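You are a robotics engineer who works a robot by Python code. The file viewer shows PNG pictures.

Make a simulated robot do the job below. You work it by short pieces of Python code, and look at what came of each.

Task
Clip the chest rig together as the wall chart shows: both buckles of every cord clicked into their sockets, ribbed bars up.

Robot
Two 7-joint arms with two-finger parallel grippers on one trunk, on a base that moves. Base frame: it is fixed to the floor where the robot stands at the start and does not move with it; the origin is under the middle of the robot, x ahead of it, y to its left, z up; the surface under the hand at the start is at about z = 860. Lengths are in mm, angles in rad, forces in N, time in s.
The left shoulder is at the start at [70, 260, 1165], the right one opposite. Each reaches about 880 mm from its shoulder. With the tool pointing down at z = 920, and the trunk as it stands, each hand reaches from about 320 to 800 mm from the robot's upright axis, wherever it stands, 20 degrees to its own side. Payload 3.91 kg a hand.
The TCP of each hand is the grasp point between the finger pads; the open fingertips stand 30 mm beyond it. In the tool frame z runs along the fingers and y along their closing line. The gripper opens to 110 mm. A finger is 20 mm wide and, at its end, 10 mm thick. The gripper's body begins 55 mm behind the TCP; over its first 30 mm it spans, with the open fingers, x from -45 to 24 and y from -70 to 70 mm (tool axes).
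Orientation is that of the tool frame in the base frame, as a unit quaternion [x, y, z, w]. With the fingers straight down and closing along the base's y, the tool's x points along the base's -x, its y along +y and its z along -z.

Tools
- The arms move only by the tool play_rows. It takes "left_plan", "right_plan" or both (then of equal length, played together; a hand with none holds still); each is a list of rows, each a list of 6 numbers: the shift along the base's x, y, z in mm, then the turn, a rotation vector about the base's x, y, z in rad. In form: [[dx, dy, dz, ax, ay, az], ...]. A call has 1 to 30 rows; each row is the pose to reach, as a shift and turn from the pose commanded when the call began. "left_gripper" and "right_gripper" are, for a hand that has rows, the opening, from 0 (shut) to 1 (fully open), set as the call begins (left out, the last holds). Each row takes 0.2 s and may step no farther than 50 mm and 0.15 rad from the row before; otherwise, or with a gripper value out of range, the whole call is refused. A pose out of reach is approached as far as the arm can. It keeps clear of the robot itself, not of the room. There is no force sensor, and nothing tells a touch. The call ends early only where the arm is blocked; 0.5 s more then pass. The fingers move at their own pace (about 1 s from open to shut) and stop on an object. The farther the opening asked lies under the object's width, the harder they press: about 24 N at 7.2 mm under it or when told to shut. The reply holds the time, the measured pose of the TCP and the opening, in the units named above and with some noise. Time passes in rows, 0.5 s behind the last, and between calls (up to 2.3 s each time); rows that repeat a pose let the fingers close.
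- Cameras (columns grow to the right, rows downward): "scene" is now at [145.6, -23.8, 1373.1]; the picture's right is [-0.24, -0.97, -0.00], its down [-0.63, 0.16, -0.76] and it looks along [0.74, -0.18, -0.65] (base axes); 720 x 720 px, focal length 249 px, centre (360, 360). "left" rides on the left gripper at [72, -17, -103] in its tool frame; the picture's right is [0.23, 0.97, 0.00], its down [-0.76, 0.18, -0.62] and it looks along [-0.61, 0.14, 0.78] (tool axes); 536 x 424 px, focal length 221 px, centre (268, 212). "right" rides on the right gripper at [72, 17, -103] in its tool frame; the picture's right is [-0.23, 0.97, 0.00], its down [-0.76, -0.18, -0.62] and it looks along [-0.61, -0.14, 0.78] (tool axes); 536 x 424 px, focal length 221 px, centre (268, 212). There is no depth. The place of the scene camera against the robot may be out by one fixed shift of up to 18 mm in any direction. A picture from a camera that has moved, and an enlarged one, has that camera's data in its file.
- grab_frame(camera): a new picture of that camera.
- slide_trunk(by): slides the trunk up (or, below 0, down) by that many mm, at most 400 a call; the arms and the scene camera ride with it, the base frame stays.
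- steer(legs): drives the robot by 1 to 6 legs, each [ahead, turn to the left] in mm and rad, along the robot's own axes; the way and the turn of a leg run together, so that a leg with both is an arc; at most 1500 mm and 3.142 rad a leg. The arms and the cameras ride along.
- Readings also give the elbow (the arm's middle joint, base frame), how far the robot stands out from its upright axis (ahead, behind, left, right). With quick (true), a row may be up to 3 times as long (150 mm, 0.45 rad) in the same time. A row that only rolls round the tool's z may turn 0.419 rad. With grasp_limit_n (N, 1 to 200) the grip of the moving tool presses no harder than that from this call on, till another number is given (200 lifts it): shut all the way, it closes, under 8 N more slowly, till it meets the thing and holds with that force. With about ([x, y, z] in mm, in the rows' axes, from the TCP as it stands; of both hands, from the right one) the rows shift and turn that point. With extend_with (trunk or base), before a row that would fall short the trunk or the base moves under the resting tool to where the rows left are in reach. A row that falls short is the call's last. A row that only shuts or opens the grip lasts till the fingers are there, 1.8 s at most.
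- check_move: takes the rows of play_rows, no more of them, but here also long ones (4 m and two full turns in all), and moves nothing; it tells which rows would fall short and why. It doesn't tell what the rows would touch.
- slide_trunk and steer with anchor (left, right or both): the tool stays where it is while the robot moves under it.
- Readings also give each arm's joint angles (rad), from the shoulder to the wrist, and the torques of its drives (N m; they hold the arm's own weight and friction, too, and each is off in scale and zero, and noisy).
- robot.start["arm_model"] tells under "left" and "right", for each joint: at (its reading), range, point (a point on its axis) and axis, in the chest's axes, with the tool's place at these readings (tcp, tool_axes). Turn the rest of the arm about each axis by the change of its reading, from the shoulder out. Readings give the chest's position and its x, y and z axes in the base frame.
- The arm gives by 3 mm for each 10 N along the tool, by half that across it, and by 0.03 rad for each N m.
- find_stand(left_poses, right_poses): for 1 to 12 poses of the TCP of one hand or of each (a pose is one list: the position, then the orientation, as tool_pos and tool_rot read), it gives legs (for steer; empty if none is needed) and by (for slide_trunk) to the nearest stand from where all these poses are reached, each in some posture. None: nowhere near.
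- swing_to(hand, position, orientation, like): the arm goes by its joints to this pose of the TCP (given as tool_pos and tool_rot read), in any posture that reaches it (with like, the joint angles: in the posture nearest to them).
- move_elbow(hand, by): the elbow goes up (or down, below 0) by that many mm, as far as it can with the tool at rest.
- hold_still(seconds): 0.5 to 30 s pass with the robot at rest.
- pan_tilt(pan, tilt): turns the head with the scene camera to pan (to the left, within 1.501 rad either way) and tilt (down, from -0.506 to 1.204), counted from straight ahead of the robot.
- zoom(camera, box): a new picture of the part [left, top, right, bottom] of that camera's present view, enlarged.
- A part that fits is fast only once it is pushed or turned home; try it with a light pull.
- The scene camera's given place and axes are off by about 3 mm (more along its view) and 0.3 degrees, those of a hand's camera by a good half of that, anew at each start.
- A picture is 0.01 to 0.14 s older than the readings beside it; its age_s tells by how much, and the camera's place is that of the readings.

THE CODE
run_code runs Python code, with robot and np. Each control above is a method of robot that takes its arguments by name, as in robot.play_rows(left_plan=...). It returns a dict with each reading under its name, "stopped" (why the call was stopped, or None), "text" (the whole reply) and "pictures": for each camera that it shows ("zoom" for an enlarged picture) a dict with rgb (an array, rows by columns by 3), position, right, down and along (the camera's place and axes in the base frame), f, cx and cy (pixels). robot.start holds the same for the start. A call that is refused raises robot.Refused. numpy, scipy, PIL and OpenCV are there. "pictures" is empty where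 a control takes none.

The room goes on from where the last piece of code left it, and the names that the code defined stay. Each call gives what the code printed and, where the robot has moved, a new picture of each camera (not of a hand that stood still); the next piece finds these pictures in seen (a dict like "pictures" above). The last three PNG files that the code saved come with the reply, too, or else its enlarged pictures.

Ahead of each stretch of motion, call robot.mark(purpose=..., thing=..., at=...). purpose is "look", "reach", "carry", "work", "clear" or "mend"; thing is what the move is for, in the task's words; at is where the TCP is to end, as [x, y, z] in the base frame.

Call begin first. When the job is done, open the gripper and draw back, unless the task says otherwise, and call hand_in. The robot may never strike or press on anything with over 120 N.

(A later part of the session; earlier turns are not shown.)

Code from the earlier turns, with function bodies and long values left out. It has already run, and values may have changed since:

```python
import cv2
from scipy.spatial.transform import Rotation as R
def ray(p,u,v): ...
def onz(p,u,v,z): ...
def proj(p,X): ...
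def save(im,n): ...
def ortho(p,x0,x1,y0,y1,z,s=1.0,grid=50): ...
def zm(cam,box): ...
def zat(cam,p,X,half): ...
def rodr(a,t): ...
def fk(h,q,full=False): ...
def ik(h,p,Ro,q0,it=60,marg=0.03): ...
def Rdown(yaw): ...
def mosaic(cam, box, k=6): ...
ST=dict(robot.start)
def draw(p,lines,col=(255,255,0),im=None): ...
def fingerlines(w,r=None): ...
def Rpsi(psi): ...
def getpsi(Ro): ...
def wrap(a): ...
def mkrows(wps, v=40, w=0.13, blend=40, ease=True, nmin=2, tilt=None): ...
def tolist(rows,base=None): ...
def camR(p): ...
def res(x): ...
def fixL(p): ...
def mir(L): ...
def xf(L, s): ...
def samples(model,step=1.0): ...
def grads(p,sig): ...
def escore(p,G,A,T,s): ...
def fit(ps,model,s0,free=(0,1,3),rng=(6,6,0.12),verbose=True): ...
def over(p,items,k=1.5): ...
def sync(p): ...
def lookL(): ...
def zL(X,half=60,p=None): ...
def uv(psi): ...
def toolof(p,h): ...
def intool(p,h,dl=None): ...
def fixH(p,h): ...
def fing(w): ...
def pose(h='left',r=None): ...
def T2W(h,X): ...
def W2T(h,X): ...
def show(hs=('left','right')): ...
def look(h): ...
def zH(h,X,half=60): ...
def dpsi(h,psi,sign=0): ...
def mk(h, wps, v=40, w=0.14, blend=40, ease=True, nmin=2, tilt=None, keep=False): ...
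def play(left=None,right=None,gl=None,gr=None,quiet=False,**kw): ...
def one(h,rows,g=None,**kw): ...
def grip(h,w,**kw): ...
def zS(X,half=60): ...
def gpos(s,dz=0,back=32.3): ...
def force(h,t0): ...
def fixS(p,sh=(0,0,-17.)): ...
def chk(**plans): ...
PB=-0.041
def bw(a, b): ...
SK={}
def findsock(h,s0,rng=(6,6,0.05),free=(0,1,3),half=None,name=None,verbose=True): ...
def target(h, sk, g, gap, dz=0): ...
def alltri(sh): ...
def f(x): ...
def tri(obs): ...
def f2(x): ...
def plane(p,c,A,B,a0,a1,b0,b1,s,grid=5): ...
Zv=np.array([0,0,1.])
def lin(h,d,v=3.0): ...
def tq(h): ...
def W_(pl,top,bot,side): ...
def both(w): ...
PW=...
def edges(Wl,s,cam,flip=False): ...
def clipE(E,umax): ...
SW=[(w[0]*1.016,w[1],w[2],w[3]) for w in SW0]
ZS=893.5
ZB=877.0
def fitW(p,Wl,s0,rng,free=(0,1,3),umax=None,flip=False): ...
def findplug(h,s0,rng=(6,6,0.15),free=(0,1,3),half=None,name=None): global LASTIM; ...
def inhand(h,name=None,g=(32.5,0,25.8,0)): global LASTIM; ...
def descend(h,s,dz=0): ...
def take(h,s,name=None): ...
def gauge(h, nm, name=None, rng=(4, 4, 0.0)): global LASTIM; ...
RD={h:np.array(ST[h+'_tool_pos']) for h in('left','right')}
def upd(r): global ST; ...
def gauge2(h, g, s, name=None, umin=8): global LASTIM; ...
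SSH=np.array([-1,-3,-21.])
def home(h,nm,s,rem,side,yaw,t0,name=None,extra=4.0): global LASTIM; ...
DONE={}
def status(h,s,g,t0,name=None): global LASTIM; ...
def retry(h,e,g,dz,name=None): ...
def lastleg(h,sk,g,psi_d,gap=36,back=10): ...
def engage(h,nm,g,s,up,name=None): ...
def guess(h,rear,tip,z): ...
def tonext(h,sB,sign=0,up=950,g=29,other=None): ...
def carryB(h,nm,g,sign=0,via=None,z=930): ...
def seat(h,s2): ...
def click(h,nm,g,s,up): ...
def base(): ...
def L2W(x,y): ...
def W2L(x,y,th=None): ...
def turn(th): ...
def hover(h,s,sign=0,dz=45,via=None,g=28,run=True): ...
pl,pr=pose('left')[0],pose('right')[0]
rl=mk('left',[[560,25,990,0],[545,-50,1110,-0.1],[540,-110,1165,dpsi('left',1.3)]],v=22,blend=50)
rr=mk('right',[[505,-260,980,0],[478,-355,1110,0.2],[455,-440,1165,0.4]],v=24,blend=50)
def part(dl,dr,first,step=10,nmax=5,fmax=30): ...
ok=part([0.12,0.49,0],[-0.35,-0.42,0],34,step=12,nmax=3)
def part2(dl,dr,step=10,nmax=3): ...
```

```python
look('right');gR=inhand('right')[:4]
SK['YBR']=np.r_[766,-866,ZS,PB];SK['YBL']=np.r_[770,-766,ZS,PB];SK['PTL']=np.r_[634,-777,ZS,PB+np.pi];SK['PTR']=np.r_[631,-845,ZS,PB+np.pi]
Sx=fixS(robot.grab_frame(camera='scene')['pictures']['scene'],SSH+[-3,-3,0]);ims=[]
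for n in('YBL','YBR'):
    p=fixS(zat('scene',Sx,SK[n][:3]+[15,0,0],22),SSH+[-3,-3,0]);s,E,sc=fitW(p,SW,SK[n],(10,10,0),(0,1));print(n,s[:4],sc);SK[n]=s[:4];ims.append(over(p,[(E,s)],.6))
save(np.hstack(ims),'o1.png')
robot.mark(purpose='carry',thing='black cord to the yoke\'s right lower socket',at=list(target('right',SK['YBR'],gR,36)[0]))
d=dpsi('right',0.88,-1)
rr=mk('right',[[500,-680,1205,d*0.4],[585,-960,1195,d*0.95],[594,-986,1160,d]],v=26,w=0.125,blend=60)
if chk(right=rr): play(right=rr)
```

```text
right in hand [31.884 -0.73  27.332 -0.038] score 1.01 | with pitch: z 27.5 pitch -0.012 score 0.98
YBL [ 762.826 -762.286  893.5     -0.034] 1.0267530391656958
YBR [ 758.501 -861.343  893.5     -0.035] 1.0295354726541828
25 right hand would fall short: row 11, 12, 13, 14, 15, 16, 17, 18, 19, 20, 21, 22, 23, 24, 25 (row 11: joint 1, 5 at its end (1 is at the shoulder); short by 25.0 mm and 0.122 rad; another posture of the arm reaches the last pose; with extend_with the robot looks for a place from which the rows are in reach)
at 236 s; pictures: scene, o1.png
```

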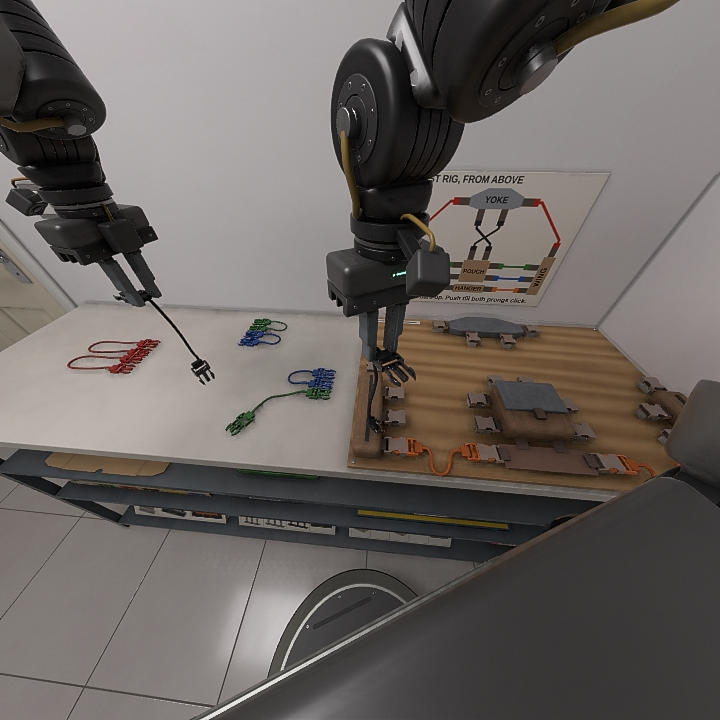

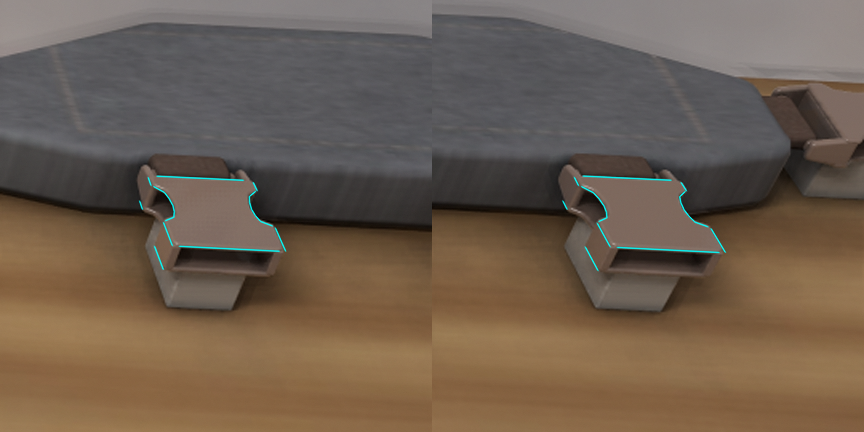

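```python
turn(0.02)
d=dpsi('right',0.88,-1)
rr=mk('right',[[500,-740,1195,d*0.35],[575,-950,1190,d*0.92],[590,-984,1160,d]],v=24,w=0.125,blend=60)
if chk(right=rr): play(right=rr)
```

```text
base (array([  45.7, -475.3]), np.float64(0.02450244751687182)) None
22 right hand would fall short: row 17, 18, 19, 20, 21, 22 (row 17: joint 3, 5 at its end (1 is at the shoulder); short by 9.0 mm and 0.052 rad; another posture of the arm reaches the last pose; with extend_with the robot looks for a place from which the rows are in reach)
at 244 s; pictures: scene, right, left
```

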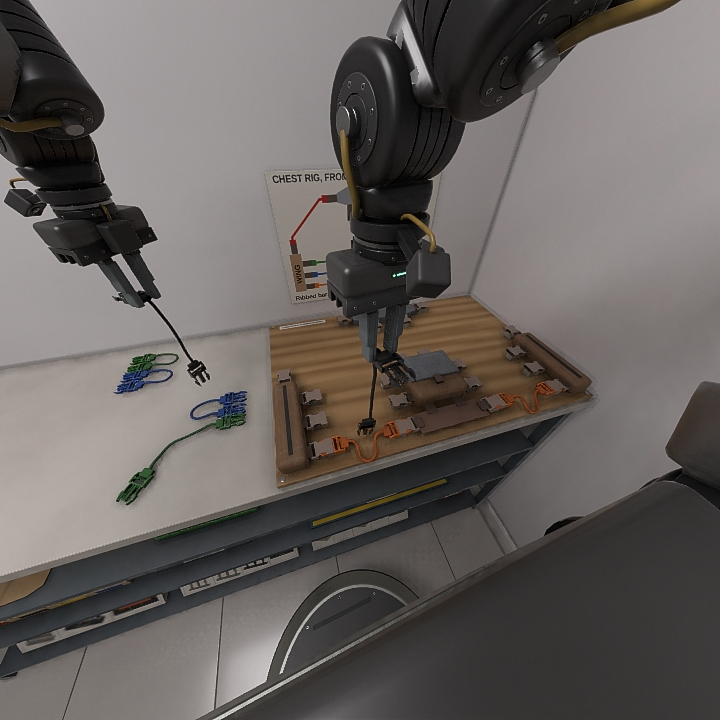

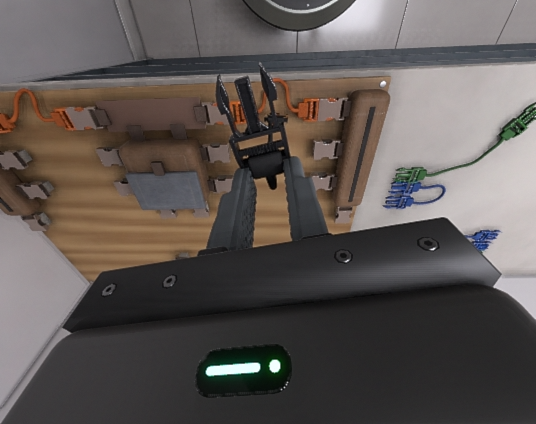

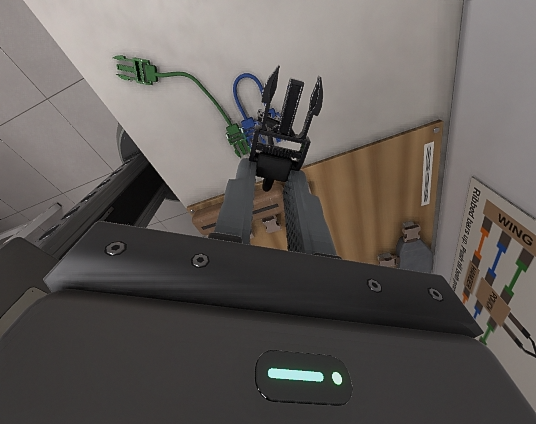

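```python
upd(robot.slide_trunk(by=60));look('right');look('left');show()
d=dpsi('right',0.88,-1)
rr=mk('right',[[500,-740,1200,d*0.35],[572,-945,1185,d*0.92],[590,-984,1155,d]],v=24,w=0.125,blend=60)
if chk(right=rr): play(right=rr)
Sx=fixS(robot.grab_frame(camera='scene')['pictures']['scene'],SSH+[-3,-3,0])
p=fixS(zat('scene',Sx,[581,-995,940],45),SSH+[-3,-3,0]);im=p['rgb'].copy()
for z in (880,900,920,940,960):
    u,v=proj(p,[581,-995,z]).astype(int);cv2.circle(im,(u,v),3,(0,255,255),-1);cv2.putText(im,str(z),(u+20,v),0,.5,(0,255,255),1)
save(im,'o1.png')
```

```text
L [ 659.3 -287.7 1222.3] psi 0.929 tilt [-0.001  0.   ] w 21.1 q [ 2.31  0.02 -2.42  1.06 -1.28  1.02  0.19] tq [26.4  2.3  0.7 -7.9 -0.5 -0.3 -0.2] elb [ 407. -217. 1463.]
R [ 405.  -612.5 1222.7] psi -2.987 tilt [-0.003 -0.   ] w 21.1 q [ 2.69  0.38 -2.05  2.23 -0.89  0.81 -2.96] tq [12.2 -0.9  4.7 -5.3 -0.1  0.1 -0.1] elb [ 294. -842. 1543.]
22 every row is in reach
t 256.2
R [ 593.2 -984.5 1155.5] psi 0.880 tilt [0.004 0.002] w 21.1 q [ 2.38  0.74 -2.54  1.28 -1.42  0.64 -2.12] tq [ 18.9 -10.2   6.   -3.3   0.   -0.    0. ] elb [ 346. -970. 1419.]
at 258 s; pictures: scene, right, left, o1.png
```

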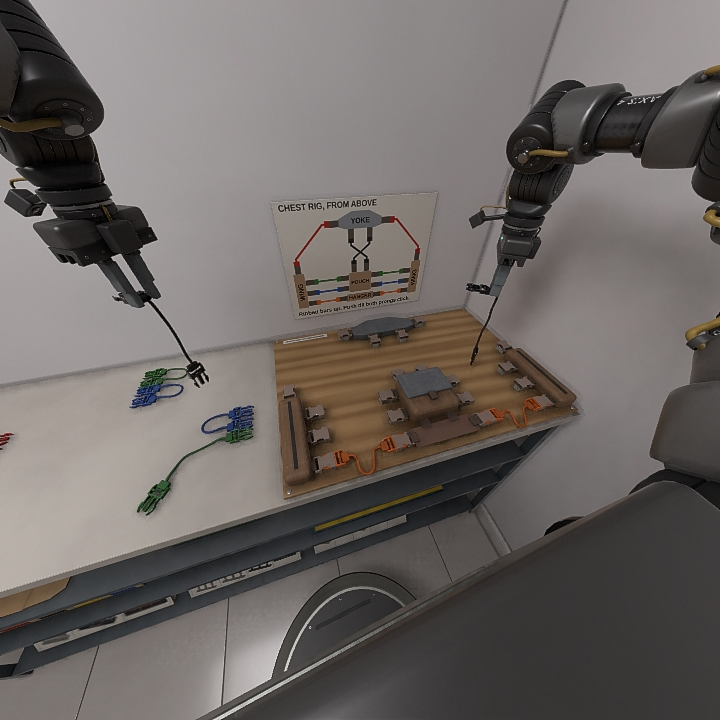

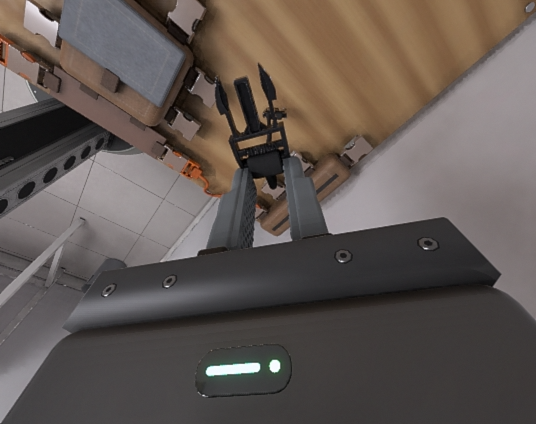

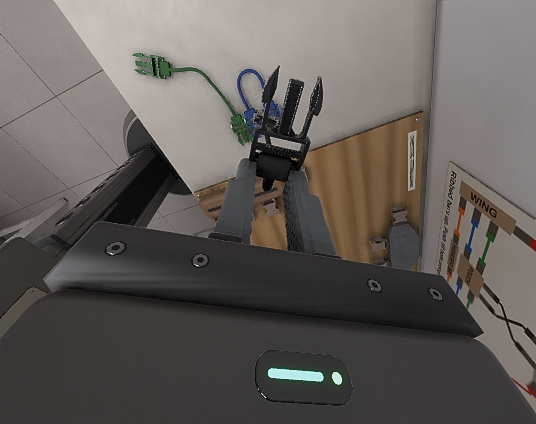

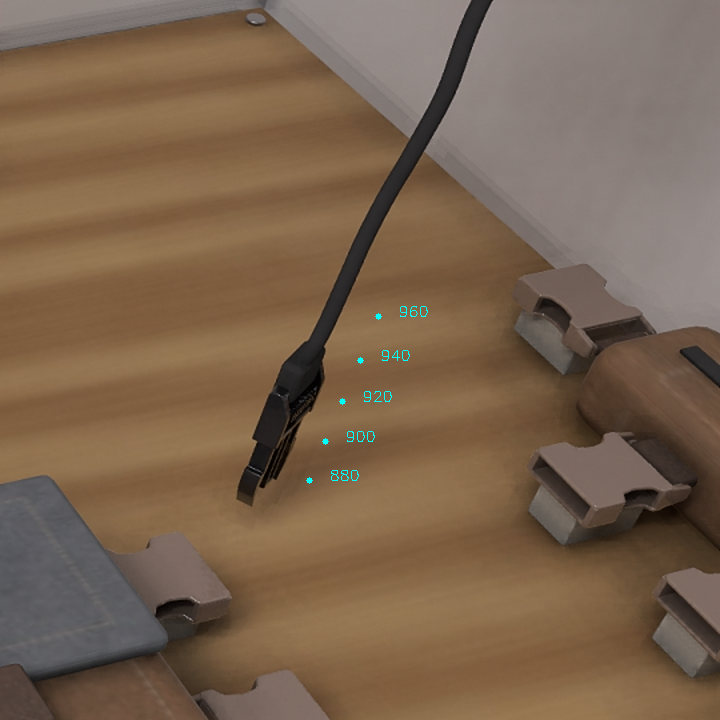

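```python
look('right');g=np.r_[gR[:2],27.4,gR[3]]
d=dpsi('right',SK['YBR'][3]+g[3])
rr=mk('right',[[592,-985,1138,0,10],[598,-978,1112,0,4.5],[635,-934,1092,0.1*d,13],[669,-892,1052,0.35*d,17],[680,-864,989,0.85*d,20]]+lastleg('right',SK['YBR'],g,d),blend=[10,12,15,15,15,8,4])
if chk(right=rr): play(right=rr)
g,s,tip=gauge('right','YBR','o1.png',rng=(6,6,0));up=gauge2('right',g,s,'o2.png')
```

```text
30 every row is in reach
t 269.7
R [ 690.9 -861.8  920.2] psi -0.058 tilt [0.002 0.004] w 21.1 q [ 1.72  0.54 -2.2   1.05 -1.14  0.38 -0.94] tq [24.4 -1.4  5.6 -2.2 -0.1  0.1 -0. ] elb [ 462. -900. 1261.]
YBR: g [31.69 -1.13 27.93 -0.02] (0.99) pitch -0.011 | socket [ 762.6 -864.7] (0.56) z by size 892.6 | tip along -9.3 side 2.4 up -2.6 yaw -0.003 | tcp z 918.8/920.2
   scene: socket score 0.52 shift [-1.4 -4.1], prongs up -0.5 (score 0.41, median 0.25)
at 270 s; pictures: scene, right, o1.png, o2.png
```

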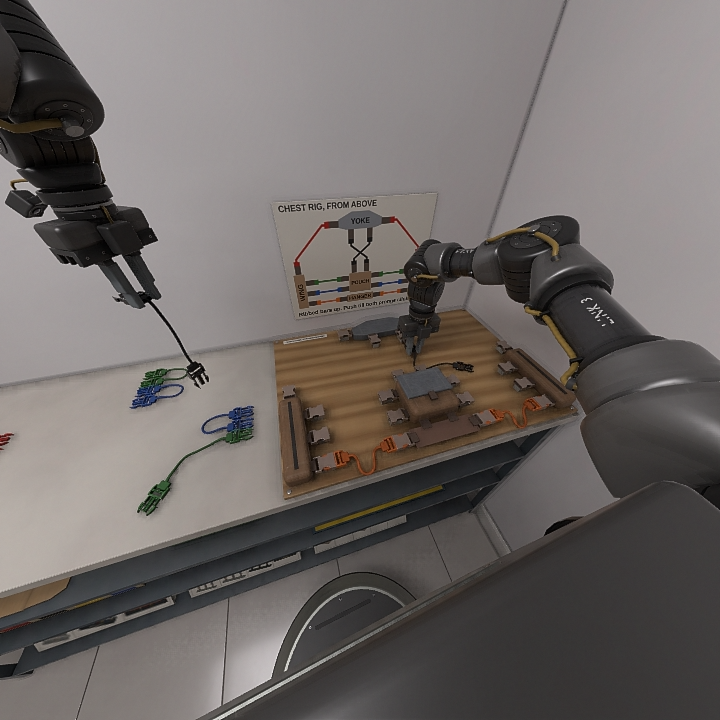

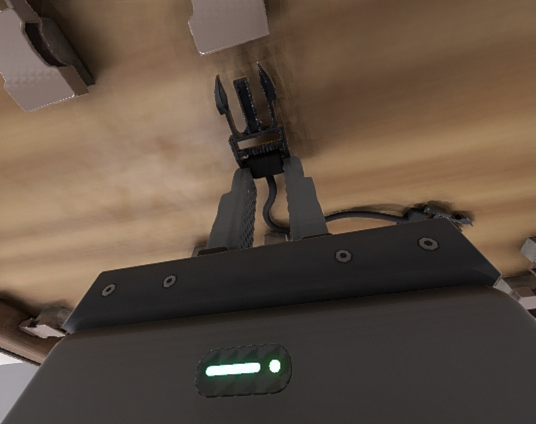

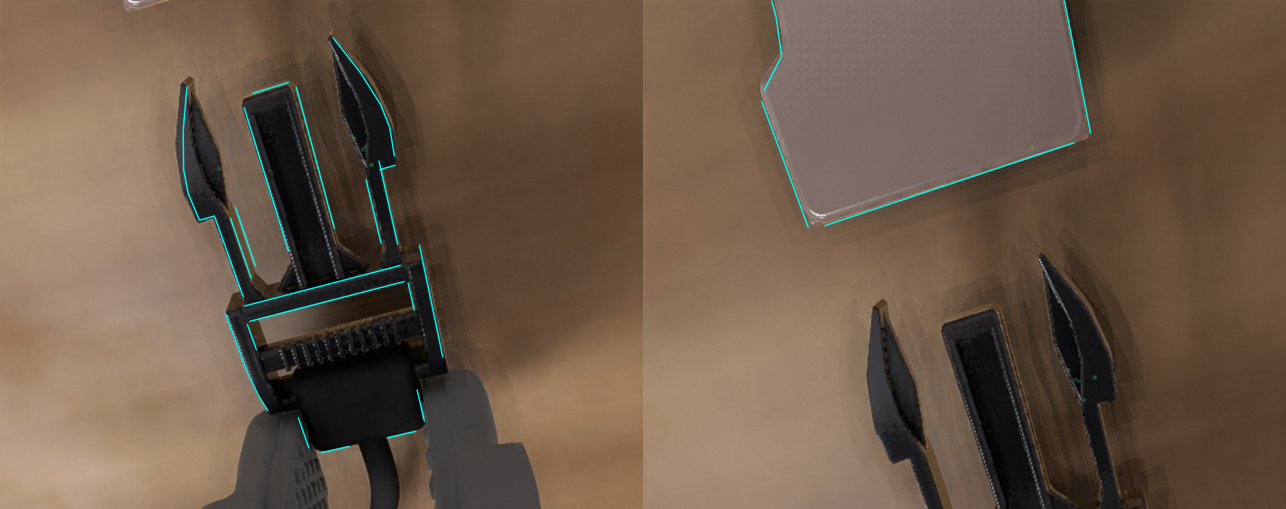

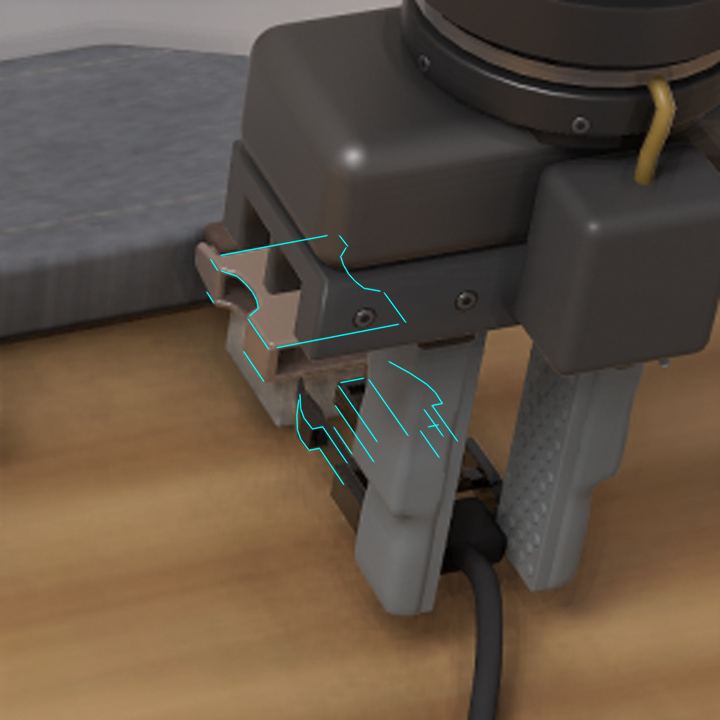

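```python
g=np.array([31.9,-0.7,27.2,-0.036])
e=click('right','YBR',g,s,-0.9)
```

```text
left to go 31.1 side -0.9 yaw -0.013 force along 7.6 up -0.9 tcp z 921.2/920.4
BLOCKED
YBR: g [31.83 -1.05 27.25 -0.02] (0.98) pitch -0.033 | socket [ 763.1 -862.2] (0.69) z by size 893.6 | tip along 0.1 side -1.2 up 0.0 yaw -0.013 | tcp z 921.2/920.4
   scene: socket score 0.58 shift [-0.7 -1.8], prongs up -3.8 (score 0.33, median 0.24)
at 271 s; pictures: scene, right, o1.png, o2.png
```

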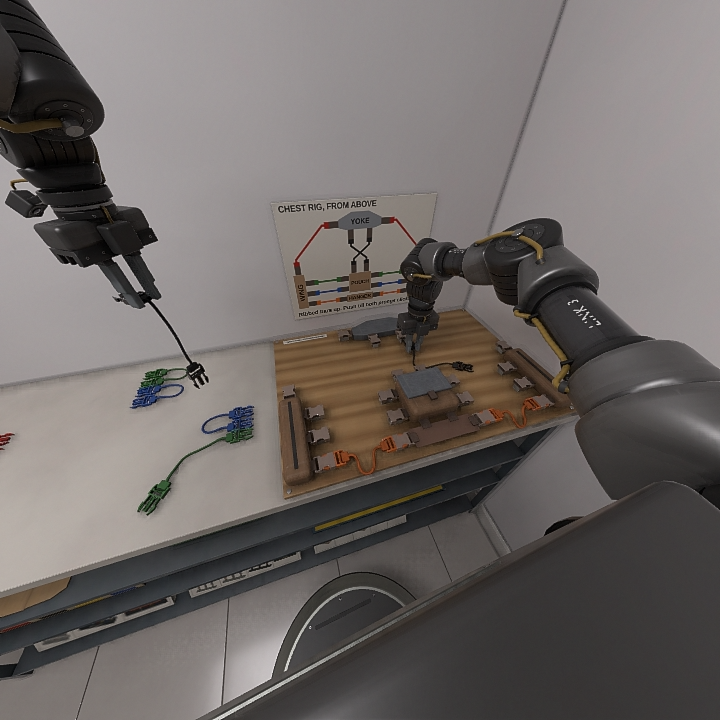

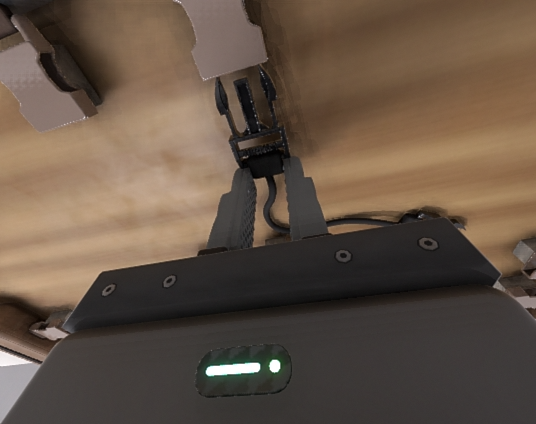

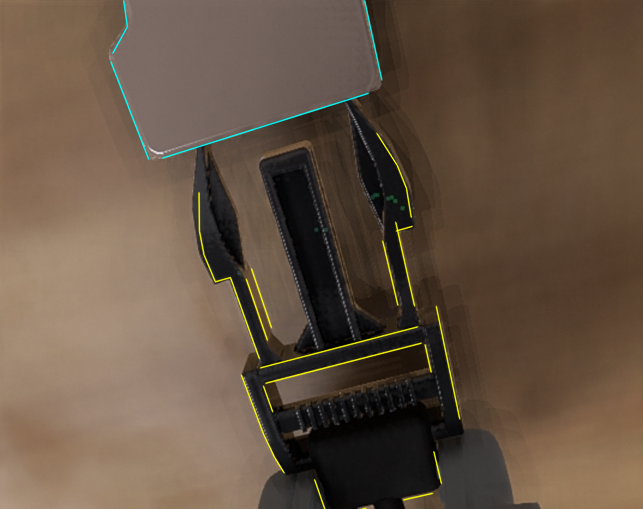

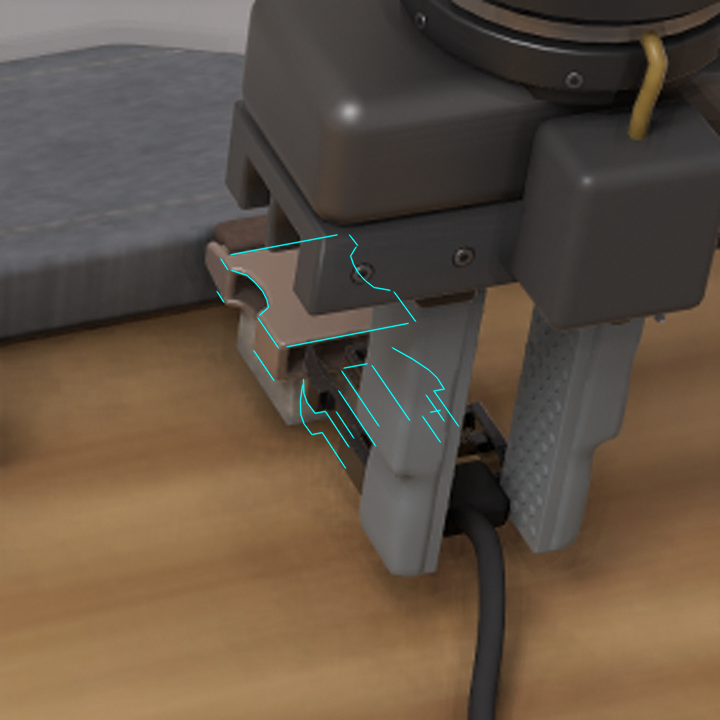

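```python
def mouth(s,name='o1.png',gain=1.0):
    Sx=fixS(robot.grab_frame(camera='scene')['pictures']['scene'],SSH+[-3,-3,0]);U,V=uv(s[3])
    p=fixS(zat('scene',Sx,s[:3],16),SSH+[-3,-3,0]);p['rgb']=(255*(p['rgb']/255.)**0.6*0.75).astype(np.uint8)
    save(np.hstack([plane(p,s[:3],-V,Zv,-25,25,-18,18,20,grid=5),p['rgb']]),name)
mouth(e[4])
```

```text
at 271 s; pictures: o1.png
```

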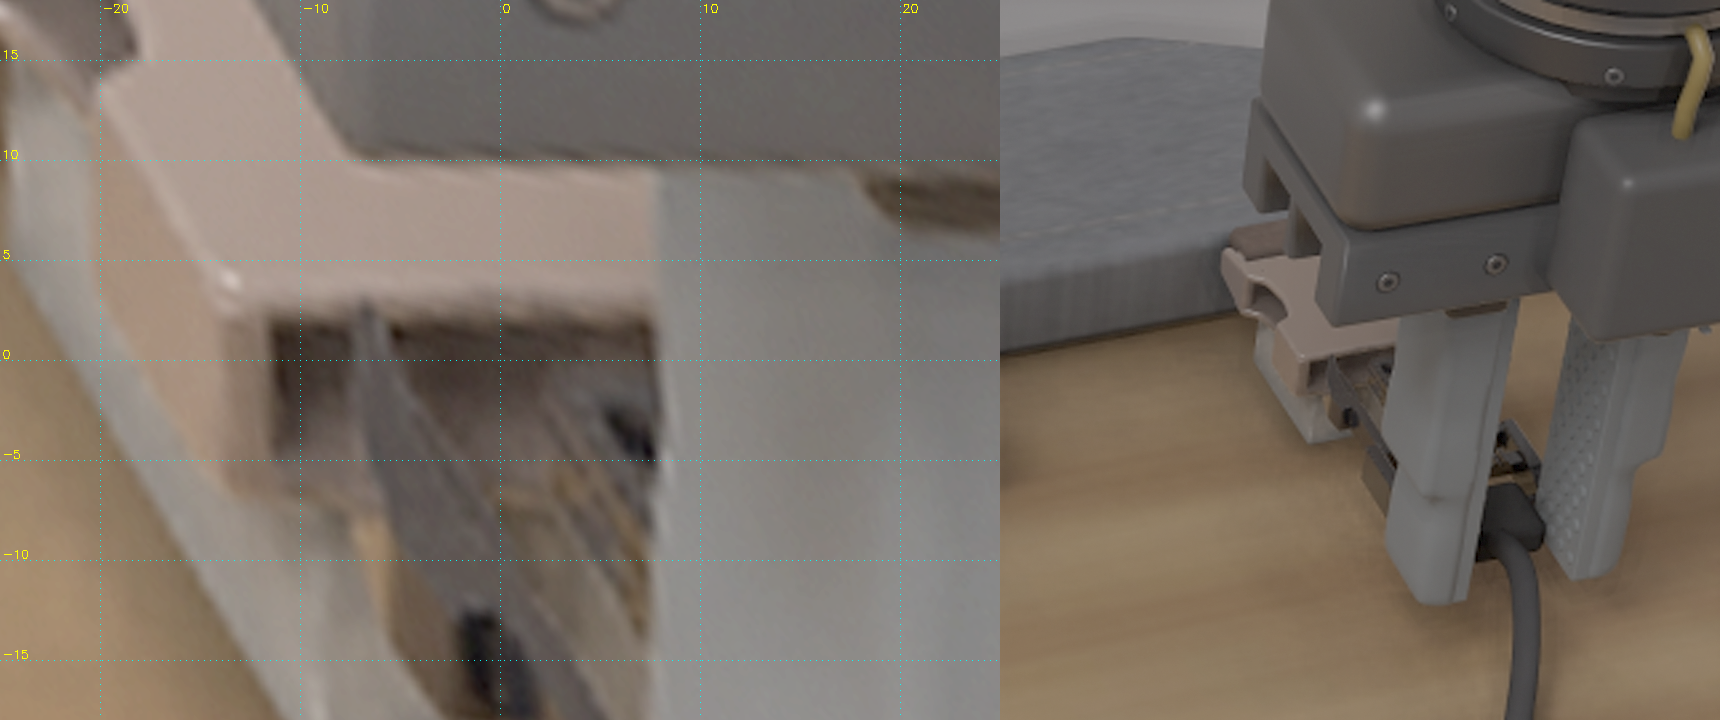

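```python
e=retry('right',e,g,-1.4,'o1.png')
if e[0]<29.2: home('right','YBR',e[4],*e[:4],'o2.png')
else: mouth(e[4],'o2.png')
p=zS([640,-965,890],30);save(p['rgb'],'o3.png')
```

```text
left to go 31.3 side -0.5 yaw -0.011 force along 11.4 up -0.5 tcp z 919.6/919.5
at 272 s; pictures: scene, o1.png, o2.png, o3.png
```

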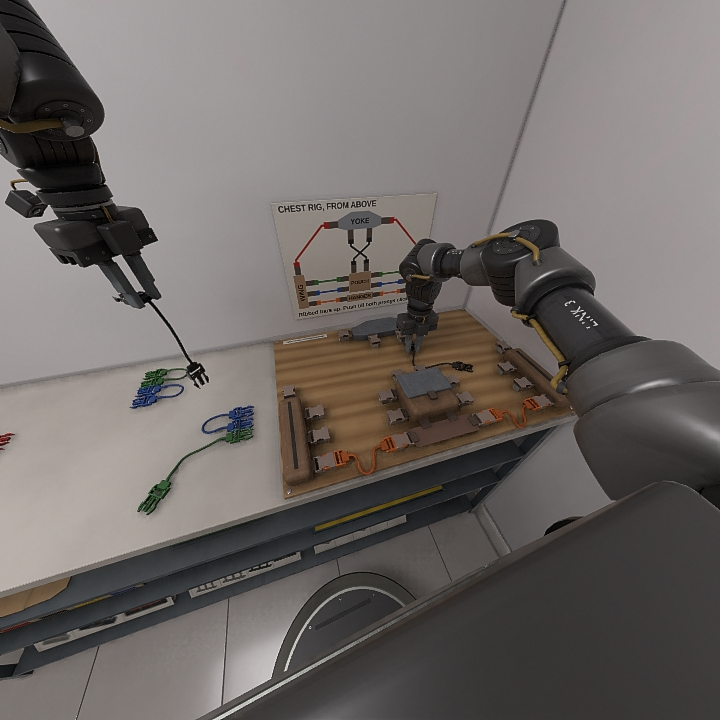

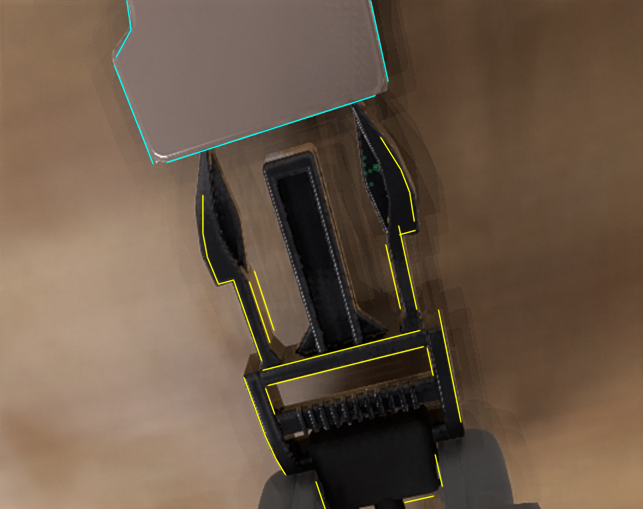

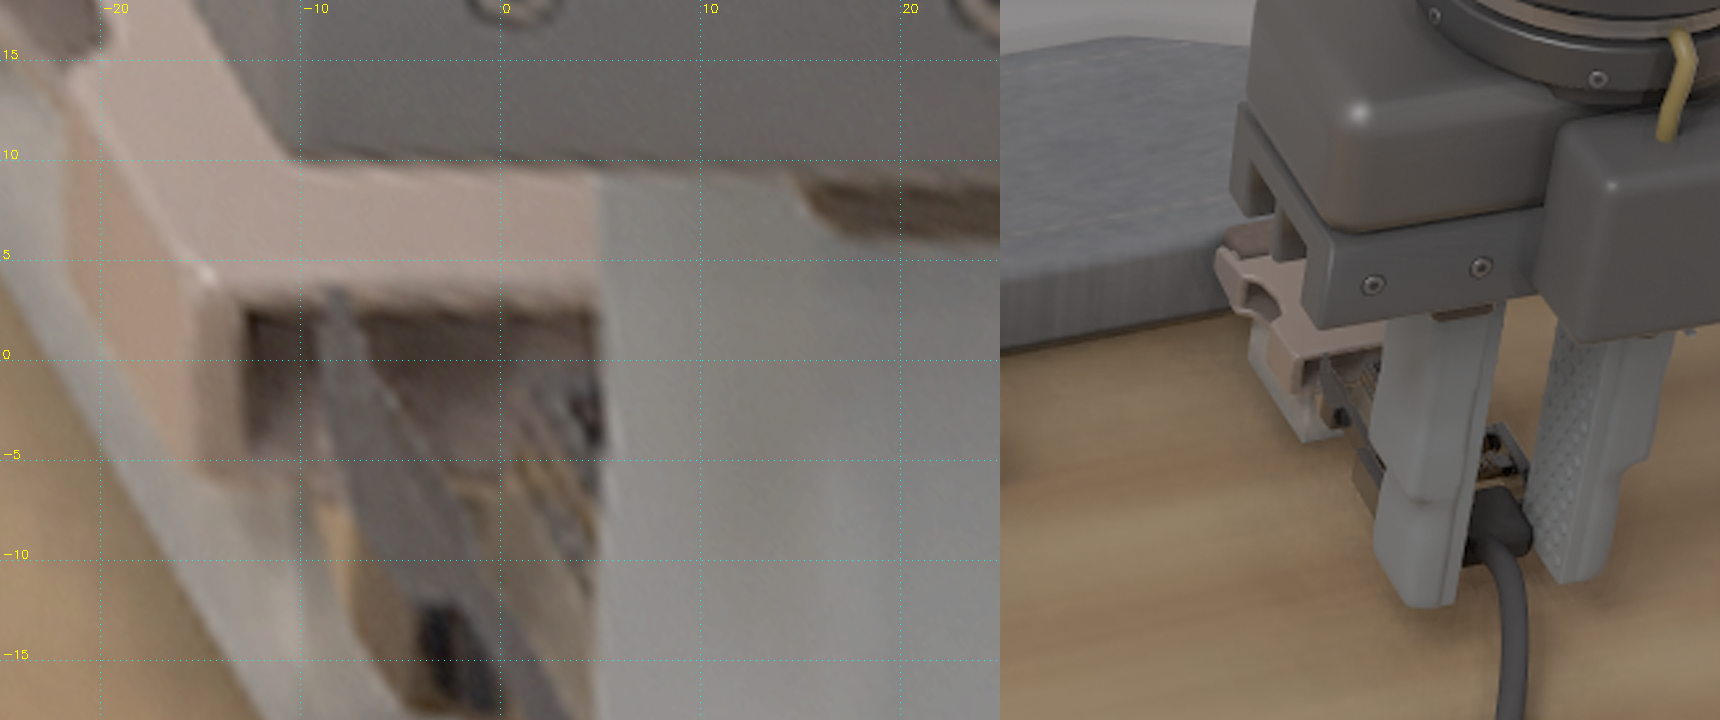

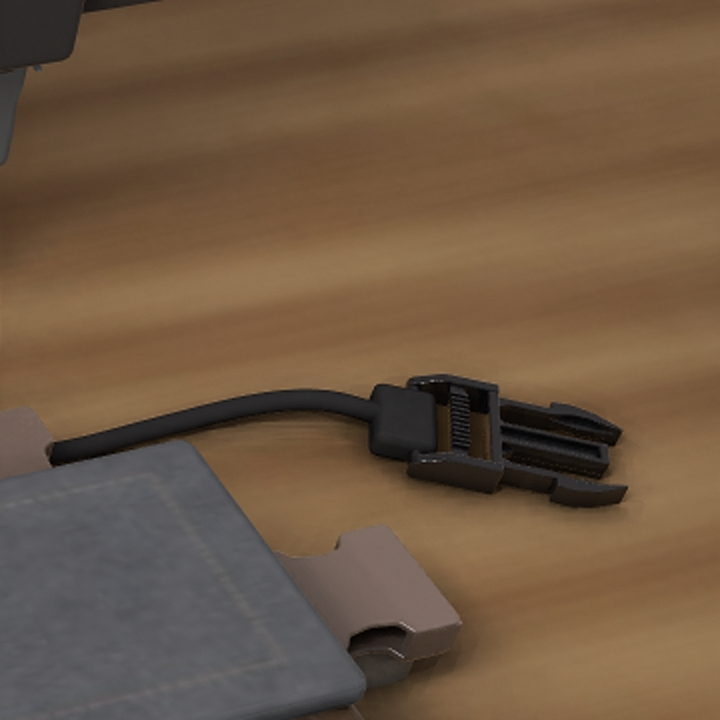

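```python
U,V=uv(e[4][3]);I=R.identity()
one('right',[(-4*U,I),(-8.5*U,I),(-8.5*U+[0,0,-1.0],I),(-6.5*U+[0,0,-1.0],I)],quiet=True)
print(force('right',e[3]))
g_,s_,tip=gauge('right','YBR','o2.png')
gap=(s_[:3]-tip)@U
mouth(np.r_[s_[:3],s_[3]],'o1.png');print('gap',gap, 'apparent drop per mm gap',(1414-893)/((s_[:2]-[182,-520])@U[:2]))
```

```text
[-0.861 -0.655  0.997]
YBR: g [30.8  -0.63 27.93 -0.01] (0.91) pitch -0.071 | socket [ 761.8 -863.8] (0.69) z by size 894.1 | tip along -1.5 side -1.5 up -2.7 yaw -0.029 | tcp z 918.7/917.9
gap 1.4520703009602922 apparent drop per mm gap 0.8780275914132669
at 273 s; pictures: scene, o2.png, o1.png
```

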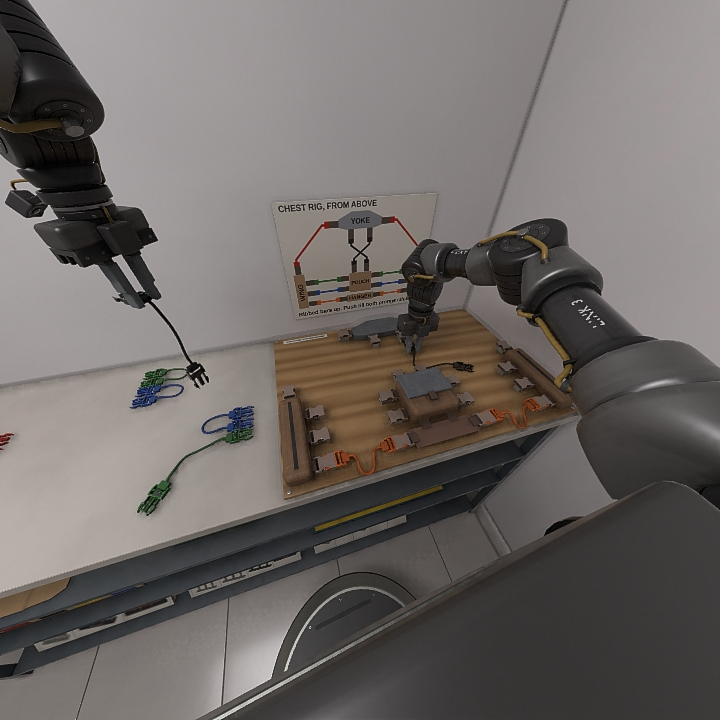

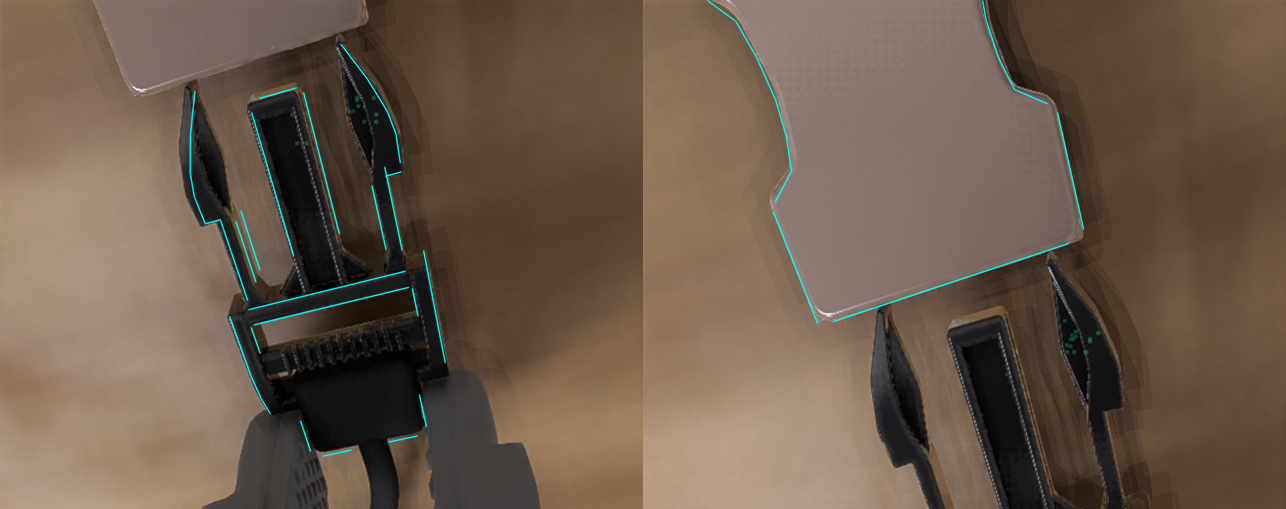

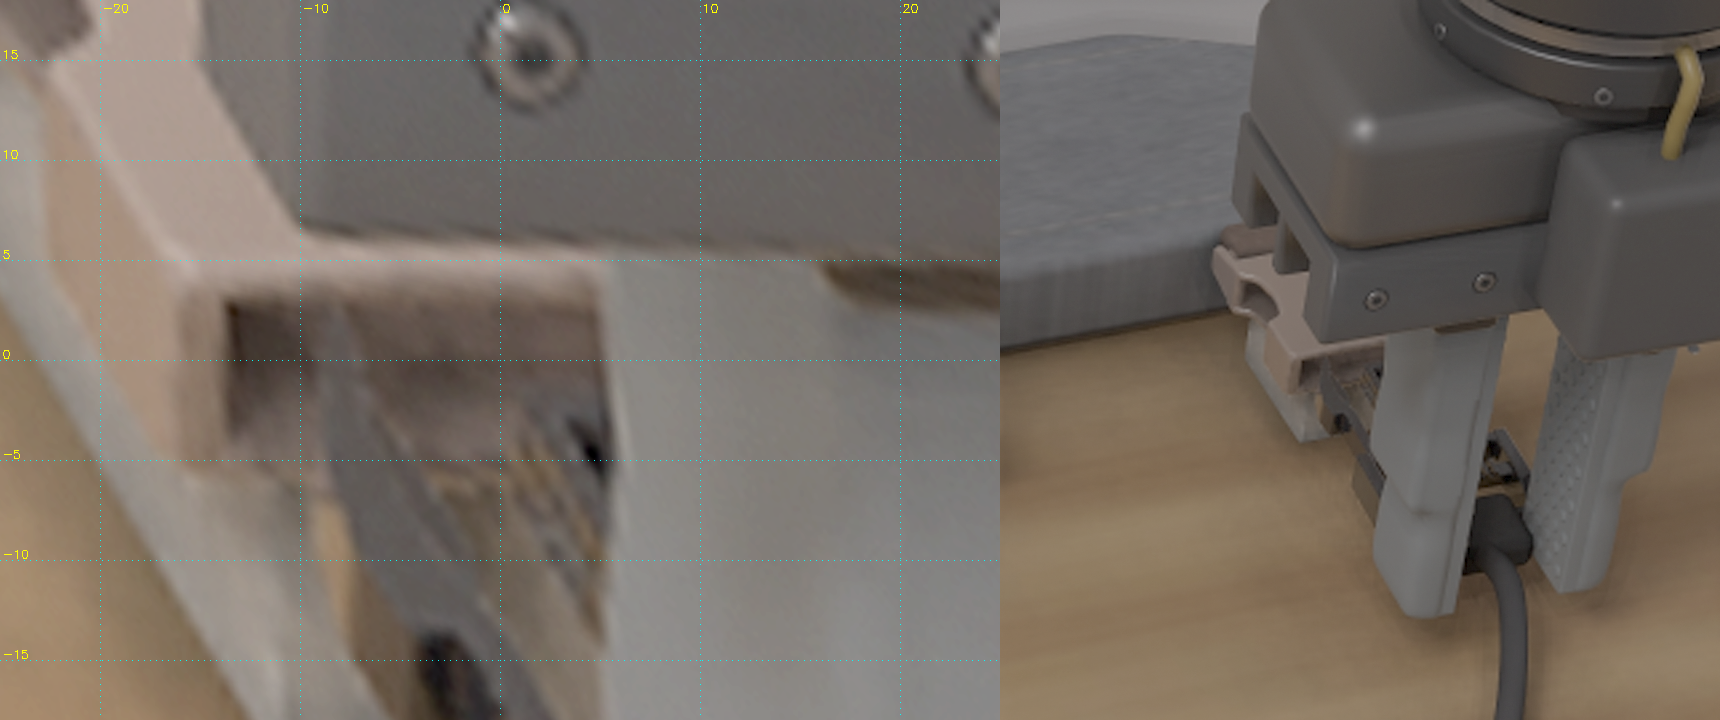

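```python
def fit5(p,g0=None):
    best=None
    for st in ([g0] if g0 is not None else [])+[[32.5,0,25.8,0,0,0],[32.3,0,27,0,0.04,0],[32,0,26.5,0,-0.05,0]]:
        st=np.r_[st,np.zeros(6-len(st))]
        s,E,sc=fitW(p,PW,st,(2.5,2.5,0.05),(0,1,2,3,4),flip=True)
        s,E,sc=fitW(p,PW,s,None,(0,1,2,3,4),flip=True)
        if best is None or sc>best[2]:best=(s,E,sc)
    return best
GH={}
def gauge(h,nm,name=None,rng=(4,4,0.0)):
    look(h);pw=zH(h,T2W(h,[36,0,25]),90);ps=zH(h,T2W(h,[66,0,25]),80)
    g,E,sc=fit5(intool(pw,h),GH.get(h));GH[h]=g
    s,Es,ss=fitW(ps,SW,np.r_[SK[nm][:2],ZS,SK[nm][3]],rng,(0,1,3));sz,_,_=fitW(ps,SW,s,None,(0,1,2))
    ya=wrap(s[3]-SK[nm][3]);s[3]=SK[nm][3];U,V=uv(s[3])
    tip=T2W(h,xf([[31,0,0]],g)[0]);yaw=wrap(getpsi(pose(h)[1])-g[3]-s[3])
    zs=(sz[2]+ZS+(pose(h)[0][2]-RD[h][2])/2)/2
    global UPH;UPH=tip[2]-zs
    print('%s: g %s (%.2f) | socket %s (%.2f, yaw %.3f) z by size %.1f | tip along %.1f side %.1f UP %.1f yaw %.3f | tcp z %.1f/%.1f'%(nm,np.round(g[:5],3),sc,np.round(s[:2],1),ss,ya,sz[2],(tip-s[:3])@U,(tip-s[:3])@V,UPH,yaw,pose(h)[0][2],RD[h][2]))
    global LASTIM;LASTIM=np.hstack([over(intool(pw,h),[(E,g)],1.2),over(ps,[(Es,s)],1.2)])
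    if name: save(LASTIM,name)
    return g[:5],s[:4],tip
def home(h,nm,s,rem,side,yaw,t0,name=None,extra=4.0,pitch=0.0):
    U,V=uv(s[3]);L=rem+extra;n=int(np.ceil(L/5));Rz=R.from_euler('z',-0.7*yaw)
    lat=(-side+0.7*yaw*32.5)*V
    # pitch: of the buckle in the tool (+ nose down); the hand turns about the prong tips to level it
    Rp=R.from_rotvec(-pitch*V);arm=60*U-[0,0,27];lat=lat+arm-Rp.apply(arm)
    one(h,[(lat*min(1,(i+1)/2)+U*L*(i+1)/n,Rz*R.from_rotvec(-pitch*V*min(1,(i+1)/2))) for i in range(n)],quiet=True);F1=force(h,t0)@U;p1=RD[h].copy()
    one(h,lin(h,-(extra+3.5)*U,4),quiet=True);F2=force(h,t0)@U
    look(h);pw=zH(h,T2W(h,[40,0,25]),85);s2,_,_=fitW(pw,SW,s,(2.5,2.5,0),(0,1))
    print('   %s: press %.1f N, pull %.1f N, came back %.1f mm; tcp z %.1f'%(nm,F1,F2,(p1-RD[h])@U,RD[h][2]))
    global LASTIM;LASTIM=plane(pw,s2[:3]+[0,0,4.5],-U,-V,-38,32,-22,22,9,grid=0);DONE[nm]=LASTIM
    if name: save(LASTIM,name)
    SK[nm][:2]=s2[:2]
    return F2
g_,s_,tip=gauge('right','YBR','o3.png')
t0=tq('right');lat=-((tip-s_[:3])@V)*0.8*V+[0,0,-1.0]
one('right',[(lat-0.7*U,I),(lat+1.5*U,I),(lat+4.8*U,I)],quiet=True)
e=status('right',s_,g_,t0,'o1.png')
if e[0]<29.2: home('right','YBR',e[4],*e[:4],'o2.png',pitch=0.7*g_[4])
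else: mouth(e[4],'o2.png')
```

```text
YBR: g [31.855 -0.528 25.59  -0.007 -0.068] (1.01) | socket [ 761.8 -863.8] (0.70, yaw -0.009) z by size 894.3 | tip along -0.5 side -1.7 UP 1.1 yaw -0.031 | tcp z 918.7/917.9
   left to go 27.2 side 0.6 yaw -0.030 force along 2.4 up -2.6 tcp z 916.9/916.5
   YBR: press 8.3 N, pull -4.6 N, came back 0.5 mm; tcp z 921.3
at 278 s; pictures: scene, right, o3.png, o1.png, o2.png
```

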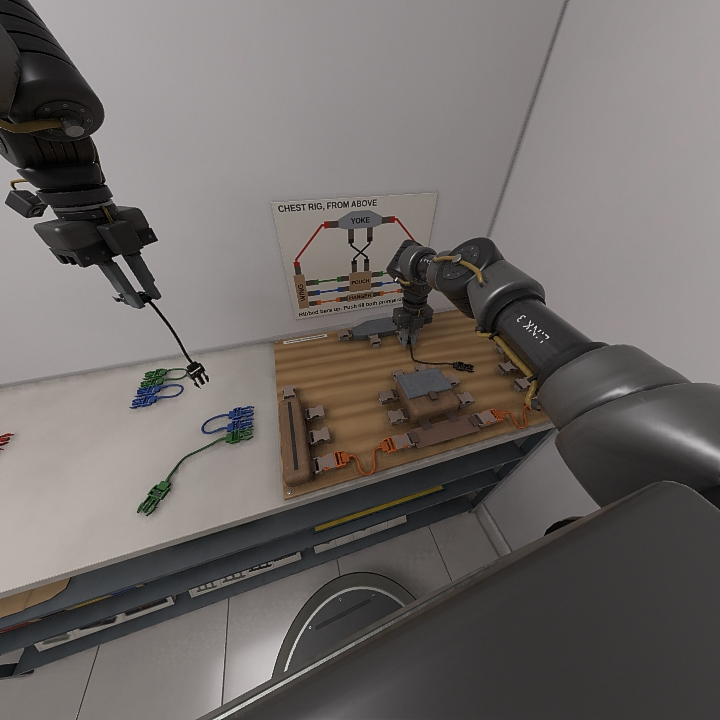

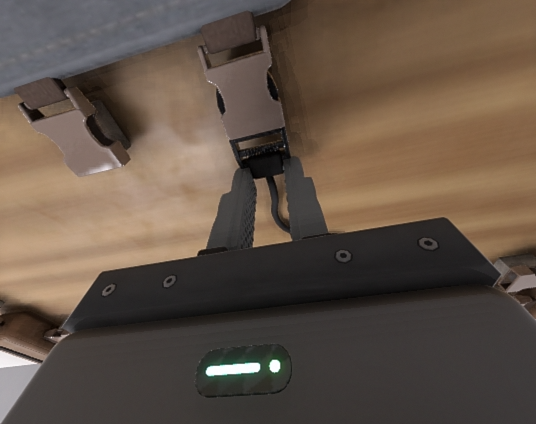

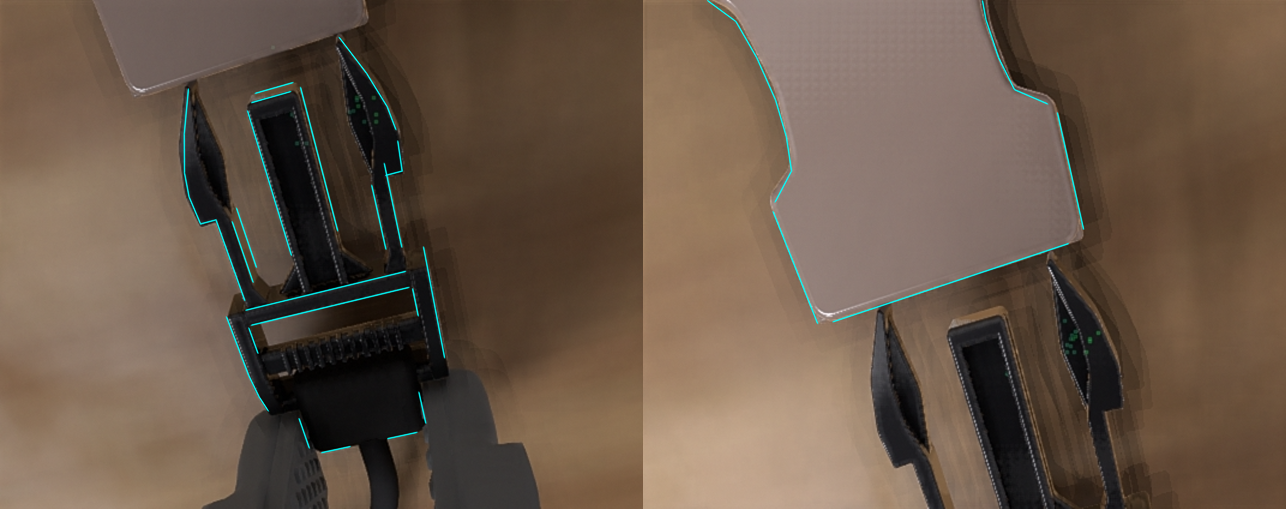

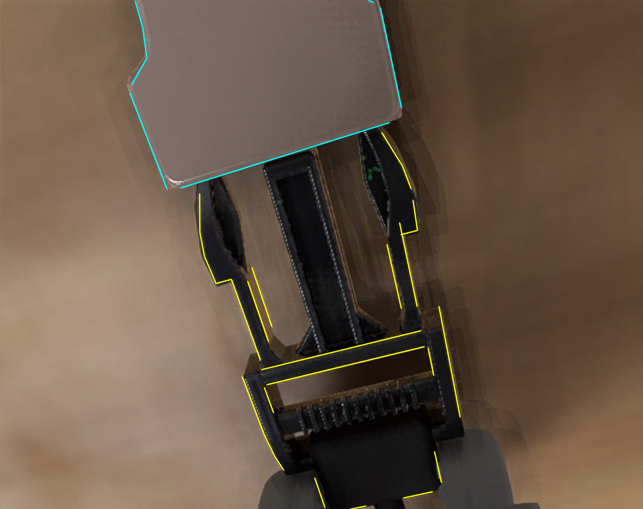

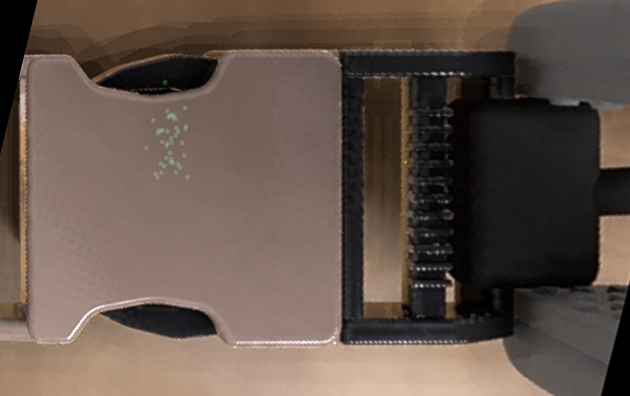

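```python
SS2=SSH+[-2,-4,0]
def sceneplug(rear,tip,z,name=None,rng=(8,8,0.2)):
    Sx=fixS(robot.grab_frame(camera='scene')['pictures']['scene'],SS2)
    a=onz(Sx,*rear,z+3);b=onz(Sx,*tip,z+3);d=b-a;s0=np.r_[((a+b)/2)[:2],z,np.arctan2(d[1],d[0])]
    p=fixS(zat('scene',Sx,s0[:3],24),SS2);s,E,sc=fitW(p,PW,s0,rng);print('scene buckle',s[:4],'%.2f'%sc,'length %.0f'%np.linalg.norm(d))
    if name:save(over(p,[(E,s)],.8),name)
    return s[:4]
sB=sceneplug((452,366),(474,369),ZB,'o1.png')
robot.mark(purpose='reach',thing='second buckle of the black cord',at=list(gpos(sB)))
tonext('right',sB,-1,up=958)
sB=findplug('right',sB,name='o2.png')
```

```text
scene buckle [ 593.526 -980.512  877.      -2.207] 0.89 length 64
20 every row is in reach
t 284.1
R [ 614.8 -956.7  945.6] psi -2.213 tilt [ 0.007 -0.001] w 29.0 q [ 1.8   0.88 -2.07  1.33 -1.29  0.21  1.11] tq [19.7 -4.   6.9 -1.1  0.   0.1 -0.1] elb [  387. -1000.  1270.]
buckle [ 595.201 -982.953  877.      -2.152] score 0.80 | free: z 875.9 pitch -0.02 roll -0.01 score 0.82
at 284 s; pictures: scene, right, o1.png, o2.png
```

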